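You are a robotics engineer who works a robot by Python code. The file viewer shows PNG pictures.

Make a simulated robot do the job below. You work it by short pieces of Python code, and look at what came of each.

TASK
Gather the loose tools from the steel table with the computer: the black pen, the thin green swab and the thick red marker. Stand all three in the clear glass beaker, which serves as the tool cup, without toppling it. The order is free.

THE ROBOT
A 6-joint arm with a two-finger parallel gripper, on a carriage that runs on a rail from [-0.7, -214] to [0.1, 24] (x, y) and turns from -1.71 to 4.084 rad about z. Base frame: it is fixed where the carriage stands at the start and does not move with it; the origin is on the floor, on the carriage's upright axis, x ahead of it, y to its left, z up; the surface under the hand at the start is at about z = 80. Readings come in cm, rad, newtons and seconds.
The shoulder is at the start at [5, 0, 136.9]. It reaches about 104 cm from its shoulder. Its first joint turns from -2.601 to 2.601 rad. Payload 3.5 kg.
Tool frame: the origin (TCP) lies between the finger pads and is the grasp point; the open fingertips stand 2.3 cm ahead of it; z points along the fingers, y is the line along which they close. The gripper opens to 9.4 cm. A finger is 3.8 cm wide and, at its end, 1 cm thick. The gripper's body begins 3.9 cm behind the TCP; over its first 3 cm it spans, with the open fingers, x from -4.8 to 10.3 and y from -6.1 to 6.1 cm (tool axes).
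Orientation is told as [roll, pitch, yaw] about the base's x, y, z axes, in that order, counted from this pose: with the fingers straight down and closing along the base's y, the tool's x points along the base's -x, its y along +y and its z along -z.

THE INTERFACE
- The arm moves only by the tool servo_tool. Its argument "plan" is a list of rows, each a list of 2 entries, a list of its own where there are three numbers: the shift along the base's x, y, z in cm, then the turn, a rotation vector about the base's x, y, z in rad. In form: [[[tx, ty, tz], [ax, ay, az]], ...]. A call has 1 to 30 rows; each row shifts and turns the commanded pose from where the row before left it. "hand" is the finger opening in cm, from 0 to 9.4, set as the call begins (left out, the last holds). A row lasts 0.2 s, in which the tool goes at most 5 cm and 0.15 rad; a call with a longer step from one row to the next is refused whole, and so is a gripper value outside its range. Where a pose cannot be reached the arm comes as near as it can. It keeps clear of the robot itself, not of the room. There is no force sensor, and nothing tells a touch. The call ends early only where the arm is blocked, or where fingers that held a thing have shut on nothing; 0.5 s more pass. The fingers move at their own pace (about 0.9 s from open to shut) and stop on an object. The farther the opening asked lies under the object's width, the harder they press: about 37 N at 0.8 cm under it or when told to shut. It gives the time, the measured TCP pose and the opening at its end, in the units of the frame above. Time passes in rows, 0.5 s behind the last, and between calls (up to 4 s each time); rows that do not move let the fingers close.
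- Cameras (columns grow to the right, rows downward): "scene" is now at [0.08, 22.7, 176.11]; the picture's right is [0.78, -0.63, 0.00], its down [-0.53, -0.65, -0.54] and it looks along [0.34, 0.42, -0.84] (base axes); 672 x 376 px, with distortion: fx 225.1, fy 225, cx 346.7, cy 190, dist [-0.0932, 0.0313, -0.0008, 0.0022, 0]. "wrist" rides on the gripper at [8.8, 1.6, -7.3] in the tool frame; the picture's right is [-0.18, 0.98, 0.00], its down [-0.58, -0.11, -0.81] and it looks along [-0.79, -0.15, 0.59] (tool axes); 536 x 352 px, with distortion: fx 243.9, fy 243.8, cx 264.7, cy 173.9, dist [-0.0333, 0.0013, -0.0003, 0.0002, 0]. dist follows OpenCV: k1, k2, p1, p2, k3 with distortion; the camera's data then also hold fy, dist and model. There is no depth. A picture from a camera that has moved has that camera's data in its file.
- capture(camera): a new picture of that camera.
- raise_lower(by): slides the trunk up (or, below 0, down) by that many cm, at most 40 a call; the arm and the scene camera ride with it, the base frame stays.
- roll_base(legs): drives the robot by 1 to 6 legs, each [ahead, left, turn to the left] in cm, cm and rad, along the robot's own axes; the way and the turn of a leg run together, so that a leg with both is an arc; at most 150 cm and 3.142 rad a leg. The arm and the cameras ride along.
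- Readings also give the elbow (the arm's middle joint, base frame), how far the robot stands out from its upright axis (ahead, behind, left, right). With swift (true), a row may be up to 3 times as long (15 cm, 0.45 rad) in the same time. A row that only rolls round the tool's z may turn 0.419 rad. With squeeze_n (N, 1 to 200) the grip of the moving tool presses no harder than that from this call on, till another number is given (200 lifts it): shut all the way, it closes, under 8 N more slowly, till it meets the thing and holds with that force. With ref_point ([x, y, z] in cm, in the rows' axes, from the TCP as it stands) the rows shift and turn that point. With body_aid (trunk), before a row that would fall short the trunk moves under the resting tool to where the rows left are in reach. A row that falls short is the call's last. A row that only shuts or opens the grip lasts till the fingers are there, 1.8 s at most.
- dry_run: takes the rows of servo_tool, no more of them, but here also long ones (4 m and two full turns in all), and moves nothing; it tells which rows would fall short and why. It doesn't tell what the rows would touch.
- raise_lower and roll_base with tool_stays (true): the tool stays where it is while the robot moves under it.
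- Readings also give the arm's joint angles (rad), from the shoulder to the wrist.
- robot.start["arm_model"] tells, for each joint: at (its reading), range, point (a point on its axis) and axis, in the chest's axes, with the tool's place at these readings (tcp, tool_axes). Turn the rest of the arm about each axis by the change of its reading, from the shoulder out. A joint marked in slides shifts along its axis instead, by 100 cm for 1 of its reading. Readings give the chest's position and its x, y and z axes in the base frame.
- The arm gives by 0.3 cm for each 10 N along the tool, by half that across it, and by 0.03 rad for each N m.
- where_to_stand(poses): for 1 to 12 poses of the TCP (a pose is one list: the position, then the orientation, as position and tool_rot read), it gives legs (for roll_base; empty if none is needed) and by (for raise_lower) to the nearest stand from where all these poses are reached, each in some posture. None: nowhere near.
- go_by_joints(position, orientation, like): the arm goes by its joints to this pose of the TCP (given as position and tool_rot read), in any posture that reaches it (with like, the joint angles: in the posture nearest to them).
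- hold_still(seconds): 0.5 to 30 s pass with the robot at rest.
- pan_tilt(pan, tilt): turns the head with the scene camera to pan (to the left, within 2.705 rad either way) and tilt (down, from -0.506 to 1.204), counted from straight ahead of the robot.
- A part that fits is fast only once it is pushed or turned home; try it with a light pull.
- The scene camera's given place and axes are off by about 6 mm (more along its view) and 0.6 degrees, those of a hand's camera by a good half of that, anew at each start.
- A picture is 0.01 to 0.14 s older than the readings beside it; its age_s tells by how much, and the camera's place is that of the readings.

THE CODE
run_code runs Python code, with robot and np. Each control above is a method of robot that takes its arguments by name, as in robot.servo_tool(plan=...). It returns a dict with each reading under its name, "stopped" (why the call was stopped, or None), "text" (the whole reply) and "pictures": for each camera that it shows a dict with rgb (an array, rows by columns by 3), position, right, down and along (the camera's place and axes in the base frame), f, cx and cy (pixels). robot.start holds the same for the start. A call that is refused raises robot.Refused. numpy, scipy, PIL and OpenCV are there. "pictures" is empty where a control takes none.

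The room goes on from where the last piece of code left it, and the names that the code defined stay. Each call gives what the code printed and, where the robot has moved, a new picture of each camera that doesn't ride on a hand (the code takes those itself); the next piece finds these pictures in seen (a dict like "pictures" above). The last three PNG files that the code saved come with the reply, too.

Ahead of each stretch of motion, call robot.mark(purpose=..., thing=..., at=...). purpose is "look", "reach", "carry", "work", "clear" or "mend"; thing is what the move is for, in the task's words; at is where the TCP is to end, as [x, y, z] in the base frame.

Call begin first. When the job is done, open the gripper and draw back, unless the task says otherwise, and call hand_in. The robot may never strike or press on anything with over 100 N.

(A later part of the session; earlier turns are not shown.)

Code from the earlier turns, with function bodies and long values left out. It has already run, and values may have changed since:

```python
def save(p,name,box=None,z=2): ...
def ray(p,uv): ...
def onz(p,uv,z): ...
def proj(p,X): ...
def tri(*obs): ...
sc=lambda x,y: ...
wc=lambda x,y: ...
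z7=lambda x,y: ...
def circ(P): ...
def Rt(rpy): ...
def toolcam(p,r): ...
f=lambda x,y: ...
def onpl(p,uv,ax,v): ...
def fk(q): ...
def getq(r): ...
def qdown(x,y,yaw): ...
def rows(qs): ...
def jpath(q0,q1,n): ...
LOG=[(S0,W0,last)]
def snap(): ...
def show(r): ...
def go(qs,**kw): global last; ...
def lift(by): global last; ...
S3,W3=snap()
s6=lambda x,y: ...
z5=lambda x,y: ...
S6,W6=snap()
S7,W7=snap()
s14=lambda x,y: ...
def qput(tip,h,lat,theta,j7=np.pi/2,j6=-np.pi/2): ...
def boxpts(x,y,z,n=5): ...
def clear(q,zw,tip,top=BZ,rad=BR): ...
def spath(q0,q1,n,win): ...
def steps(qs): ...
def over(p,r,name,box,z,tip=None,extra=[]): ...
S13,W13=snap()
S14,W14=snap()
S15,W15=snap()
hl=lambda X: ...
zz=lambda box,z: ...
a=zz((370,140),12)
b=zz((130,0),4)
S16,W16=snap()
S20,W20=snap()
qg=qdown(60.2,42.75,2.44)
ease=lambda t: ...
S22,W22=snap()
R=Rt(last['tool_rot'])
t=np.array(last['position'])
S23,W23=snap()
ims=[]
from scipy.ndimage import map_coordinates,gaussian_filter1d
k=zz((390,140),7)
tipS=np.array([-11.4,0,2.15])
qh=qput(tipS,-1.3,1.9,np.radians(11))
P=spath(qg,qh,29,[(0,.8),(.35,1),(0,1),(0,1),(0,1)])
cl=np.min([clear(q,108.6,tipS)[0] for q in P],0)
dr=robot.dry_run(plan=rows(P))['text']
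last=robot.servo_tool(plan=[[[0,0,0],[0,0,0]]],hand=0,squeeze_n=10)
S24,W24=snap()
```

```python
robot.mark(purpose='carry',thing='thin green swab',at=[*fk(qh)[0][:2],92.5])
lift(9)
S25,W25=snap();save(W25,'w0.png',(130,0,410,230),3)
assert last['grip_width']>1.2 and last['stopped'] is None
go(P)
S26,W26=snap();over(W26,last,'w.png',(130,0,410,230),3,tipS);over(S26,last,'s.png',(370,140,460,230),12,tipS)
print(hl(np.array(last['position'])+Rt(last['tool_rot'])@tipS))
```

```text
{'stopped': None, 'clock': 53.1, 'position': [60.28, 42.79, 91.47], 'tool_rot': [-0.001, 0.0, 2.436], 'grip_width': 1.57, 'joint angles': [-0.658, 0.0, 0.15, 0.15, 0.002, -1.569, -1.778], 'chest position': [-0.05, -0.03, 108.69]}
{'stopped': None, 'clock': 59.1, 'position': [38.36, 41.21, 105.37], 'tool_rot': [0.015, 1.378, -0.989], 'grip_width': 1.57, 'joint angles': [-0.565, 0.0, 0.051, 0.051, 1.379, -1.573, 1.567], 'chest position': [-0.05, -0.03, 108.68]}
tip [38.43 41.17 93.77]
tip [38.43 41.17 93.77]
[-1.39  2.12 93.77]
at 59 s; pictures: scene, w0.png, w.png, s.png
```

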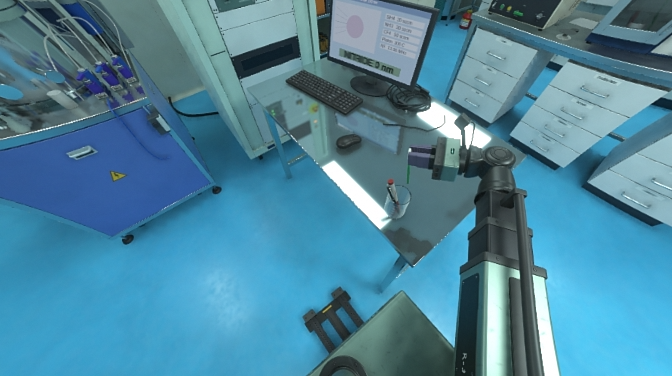

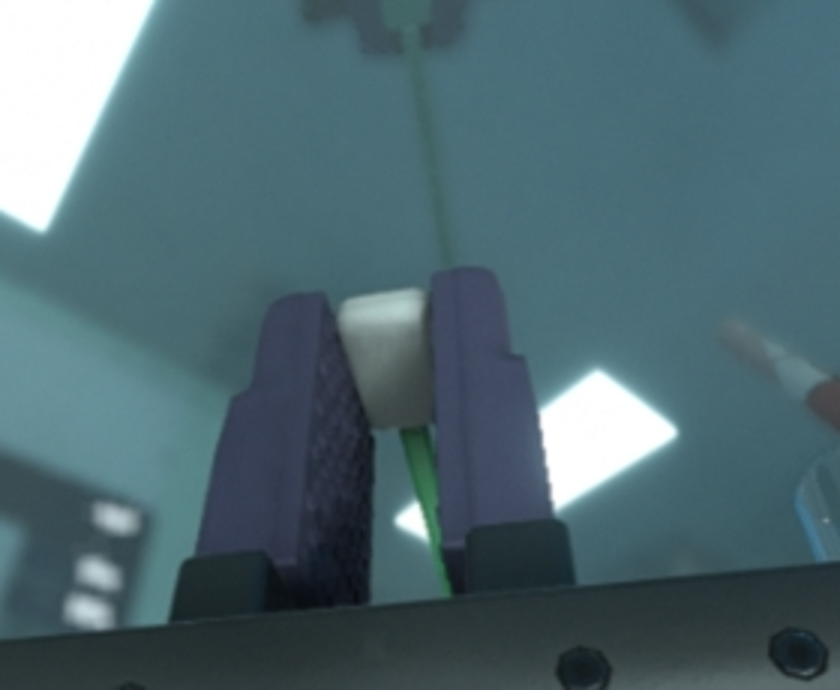

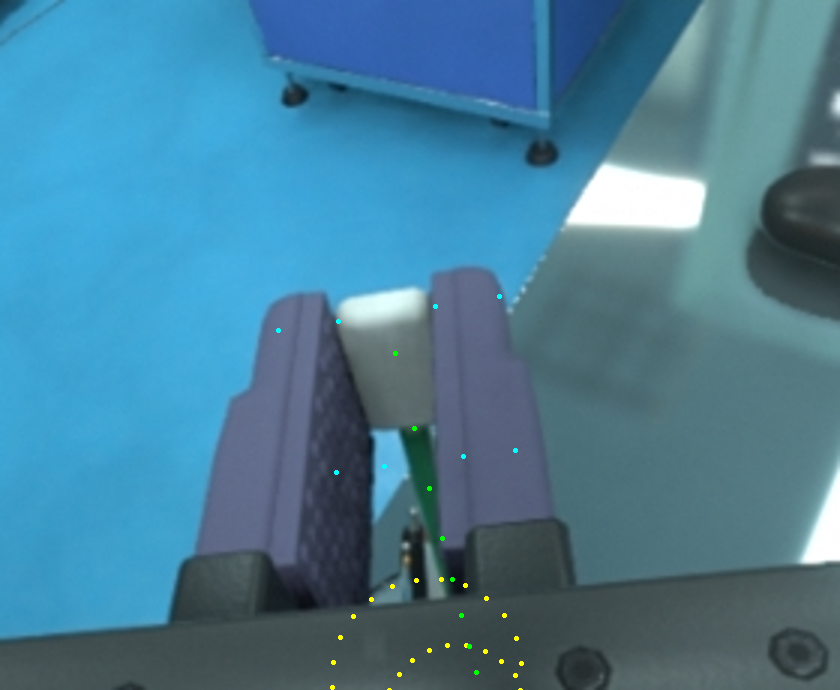

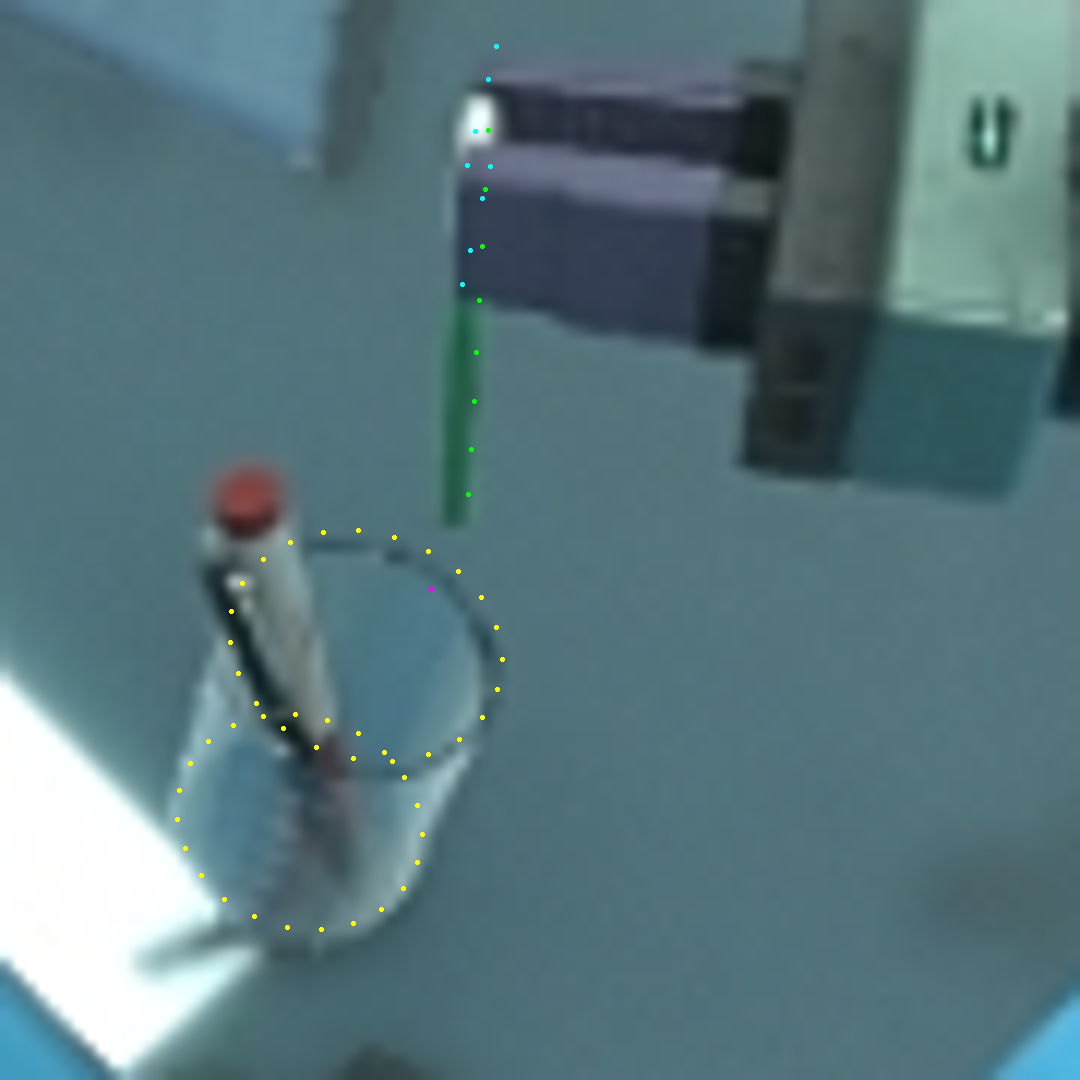

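```python
lift(-12.7)
S27,W27=snap();over(W27,last,'w.png',(130,0,410,230),4,tipS);over(S27,last,'s.png',(370,130,470,220),12,tipS)
```

```text
{'stopped': None, 'clock': 61.1, 'position': [38.32, 41.14, 92.78], 'tool_rot': [0.008, 1.38, -0.995], 'grip_width': 1.57, 'joint angles': [-0.565, 0.0, 0.051, 0.051, 1.379, -1.573, 1.569], 'chest position': [-0.1, 0.03, 96.0]}
tip [38.36 41.11 81.18]
tip [38.36 41.11 81.18]
at 61 s; pictures: scene, w.png, s.png
```

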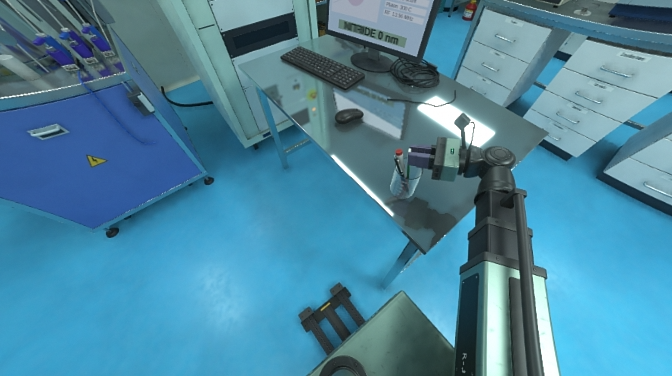

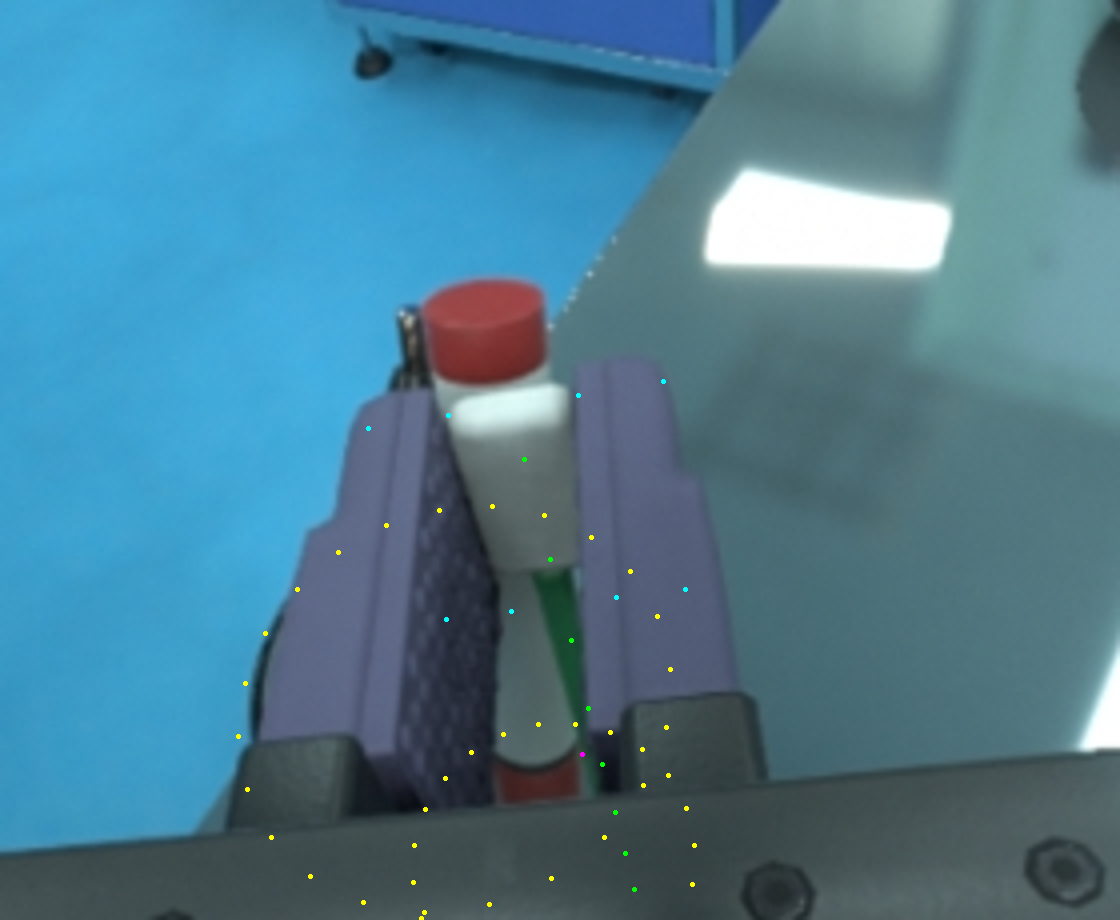

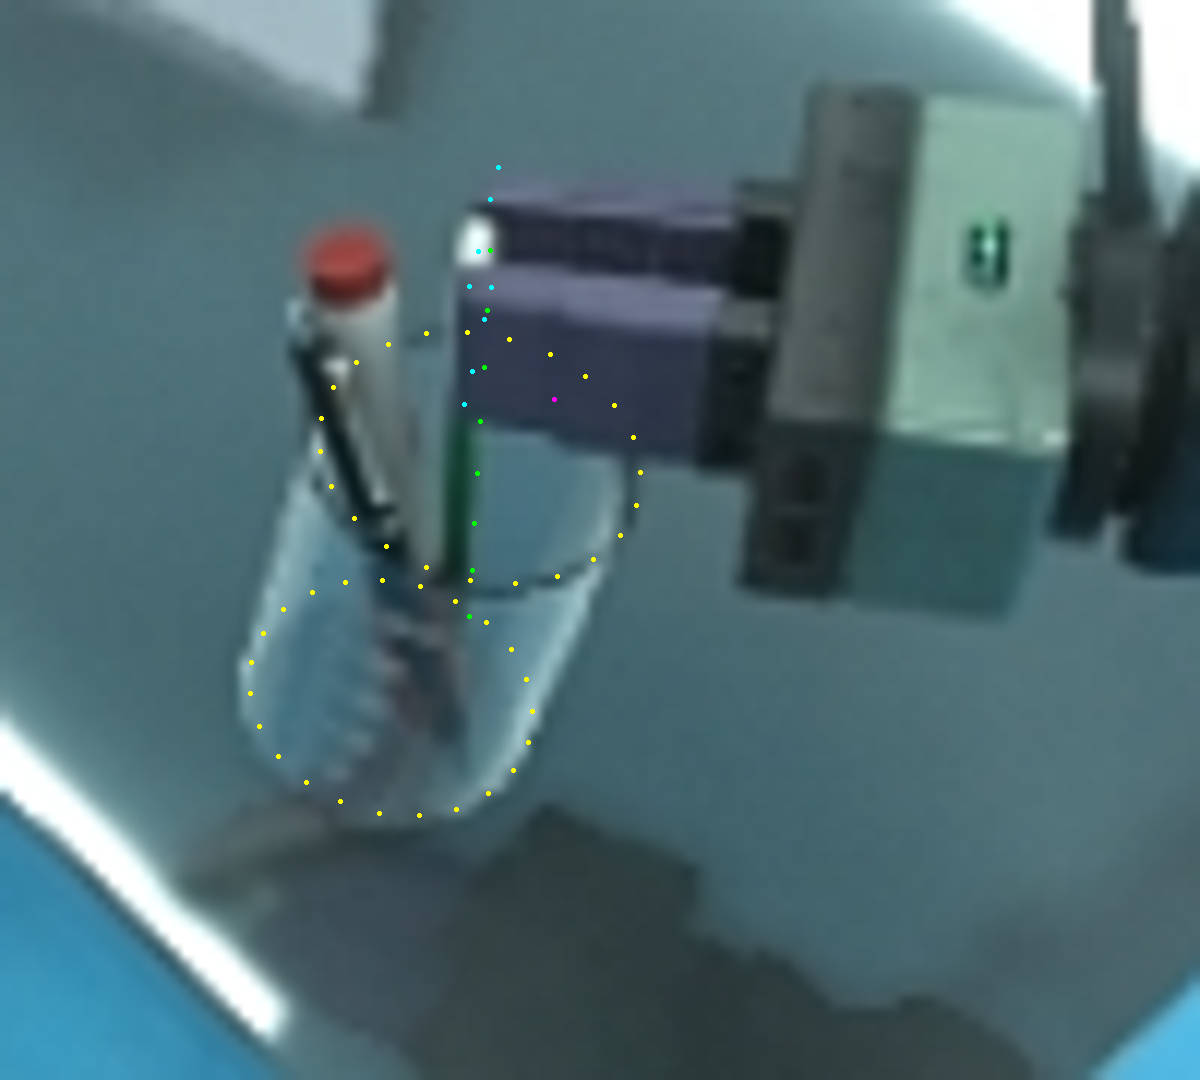

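```python
robot.mark(purpose='clear',thing='thin green swab',at=[38.3,41.1,112.7])
last=robot.servo_tool(plan=[[[0,0,0],[0,0,0]]],hand=6.0);show(last)
S28,W28=snap();over(W28,last,'w.png',(130,0,410,230),4);over(S28,last,'s.png',(370,130,470,220),12)
```

```text
{'stopped': None, 'clock': 62.0, 'position': [38.32, 41.14, 92.78], 'tool_rot': [0.008, 1.38, -0.995], 'grip_width': 5.96, 'joint angles': [-0.565, 0.0, 0.051, 0.051, 1.379, -1.573, 1.569], 'chest position': [-0.1, 0.03, 96.0]}
at 62 s; pictures: scene, w.png, s.png
```

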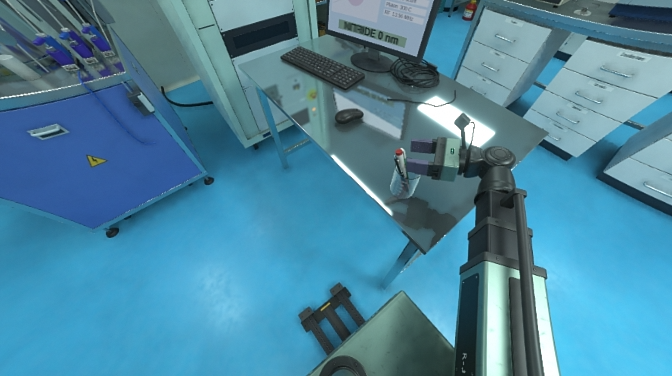

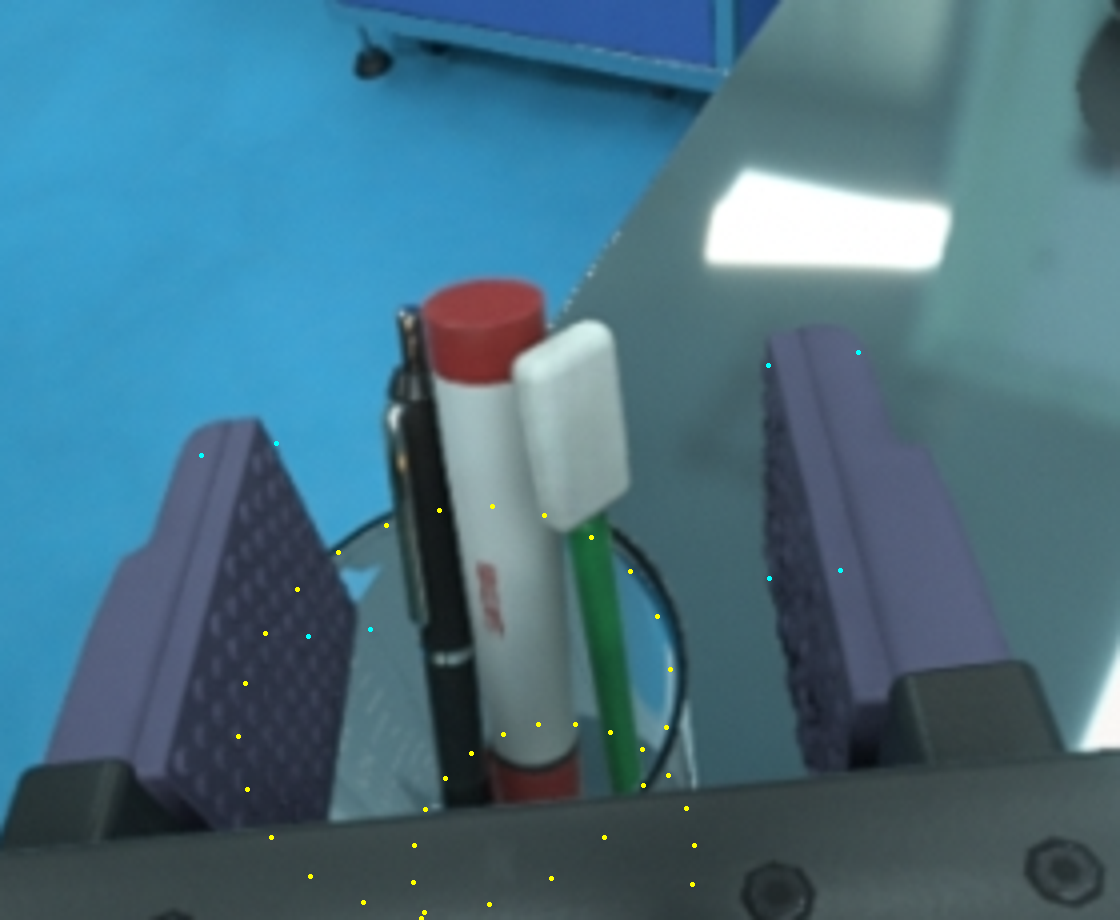

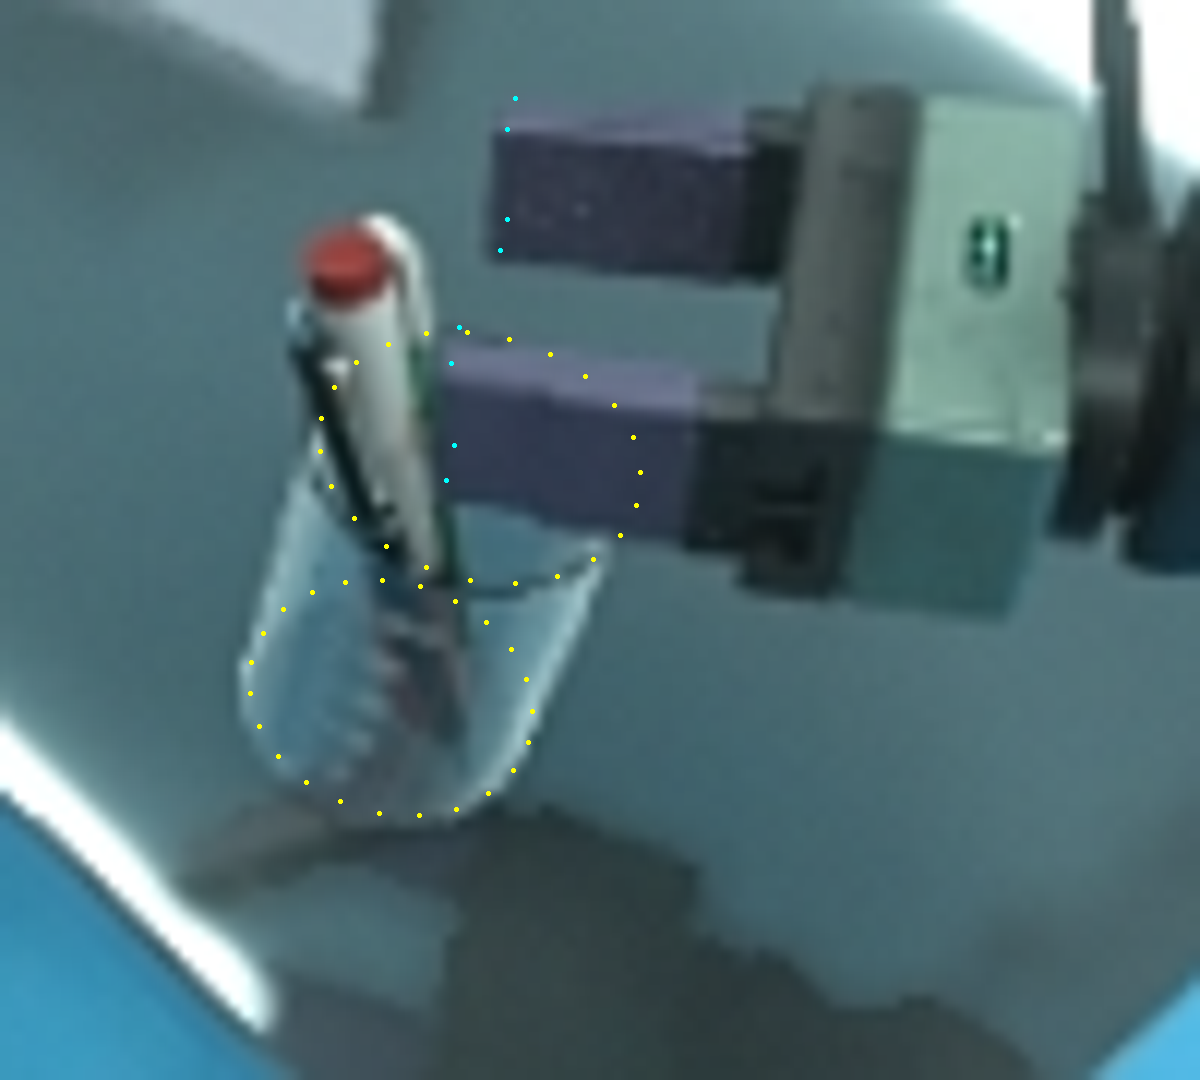

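```python
lift(20)
S29,W29=snap();save(W29,'w.png',z=2.5);over(S29,last,'s.png',(365,170,435,240),14);save(S29,'s2.png',(240,50,540,290),4)
```

```text
{'stopped': None, 'clock': 64.6, 'position': [38.31, 41.16, 112.77], 'tool_rot': [0.008, 1.378, -0.995], 'grip_width': 5.96, 'joint angles': [-0.565, 0.0, 0.051, 0.051, 1.377, -1.574, 1.569], 'chest position': [-0.03, 0.01, 116.18]}
at 65 s; pictures: scene, w.png, s.png, s2.png
```

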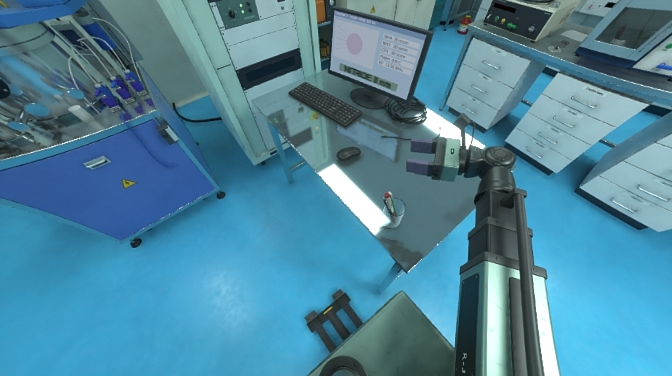

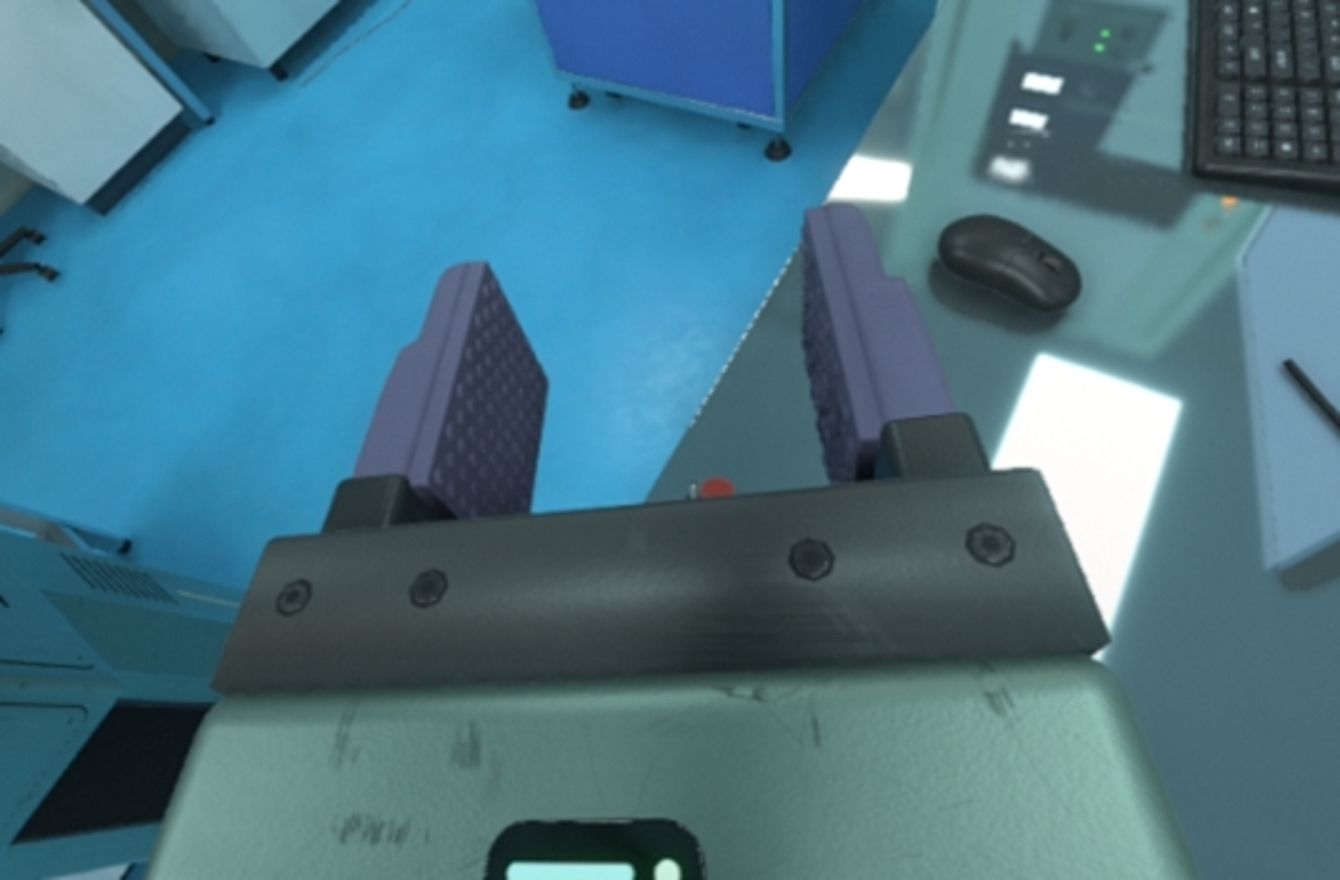

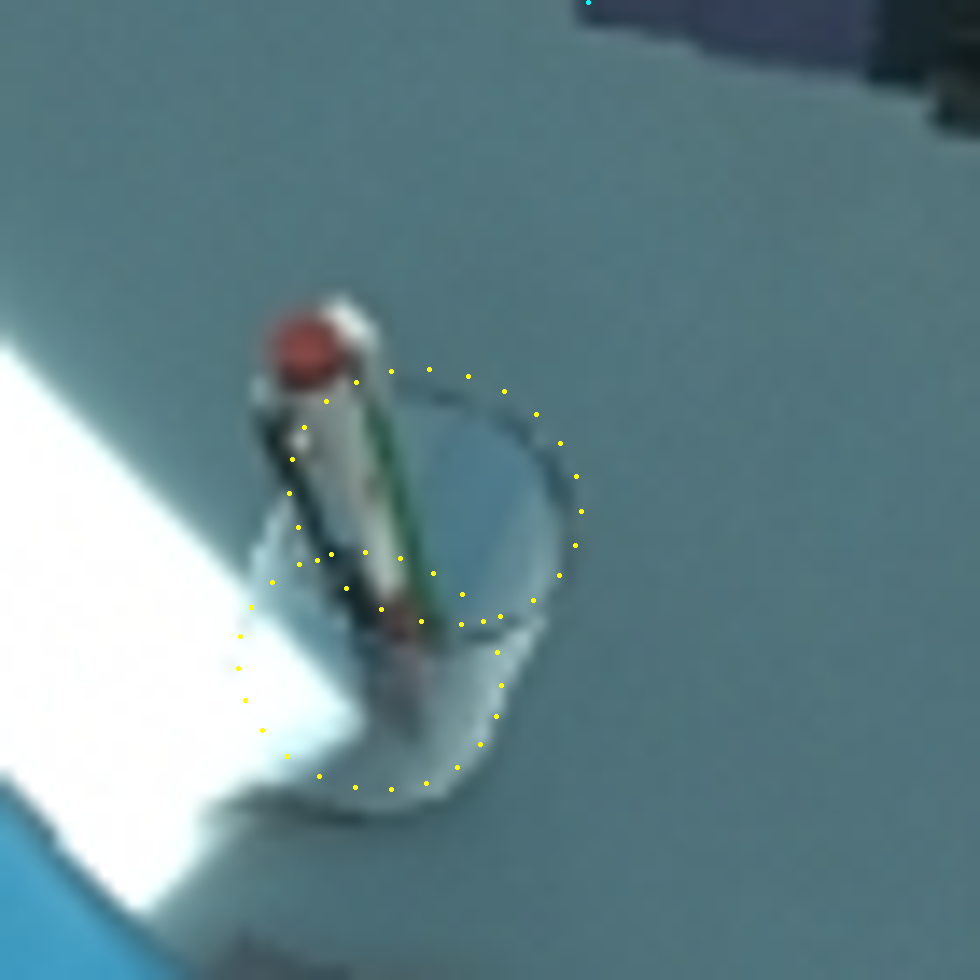

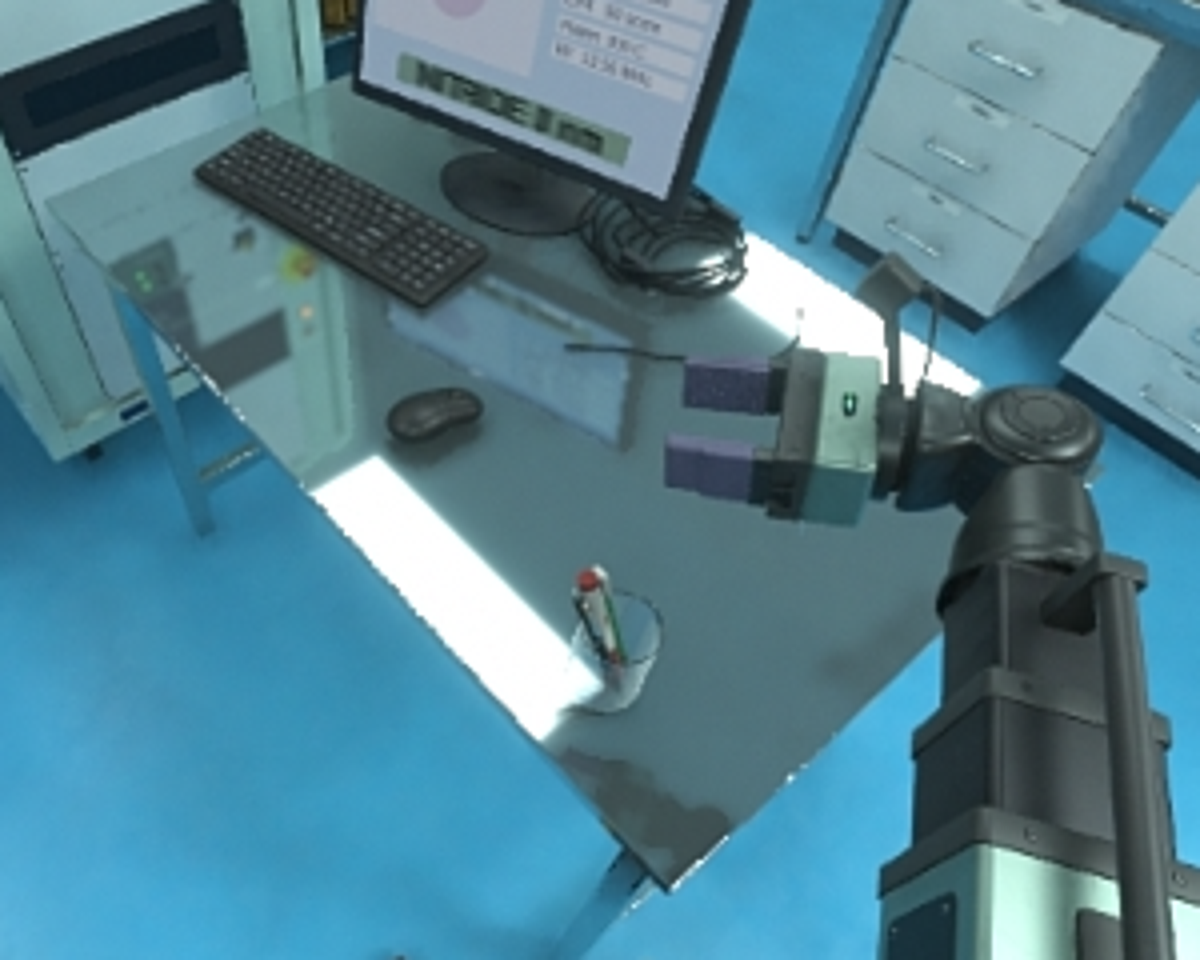

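Request:
hand_in()

```text
Handed in.
```

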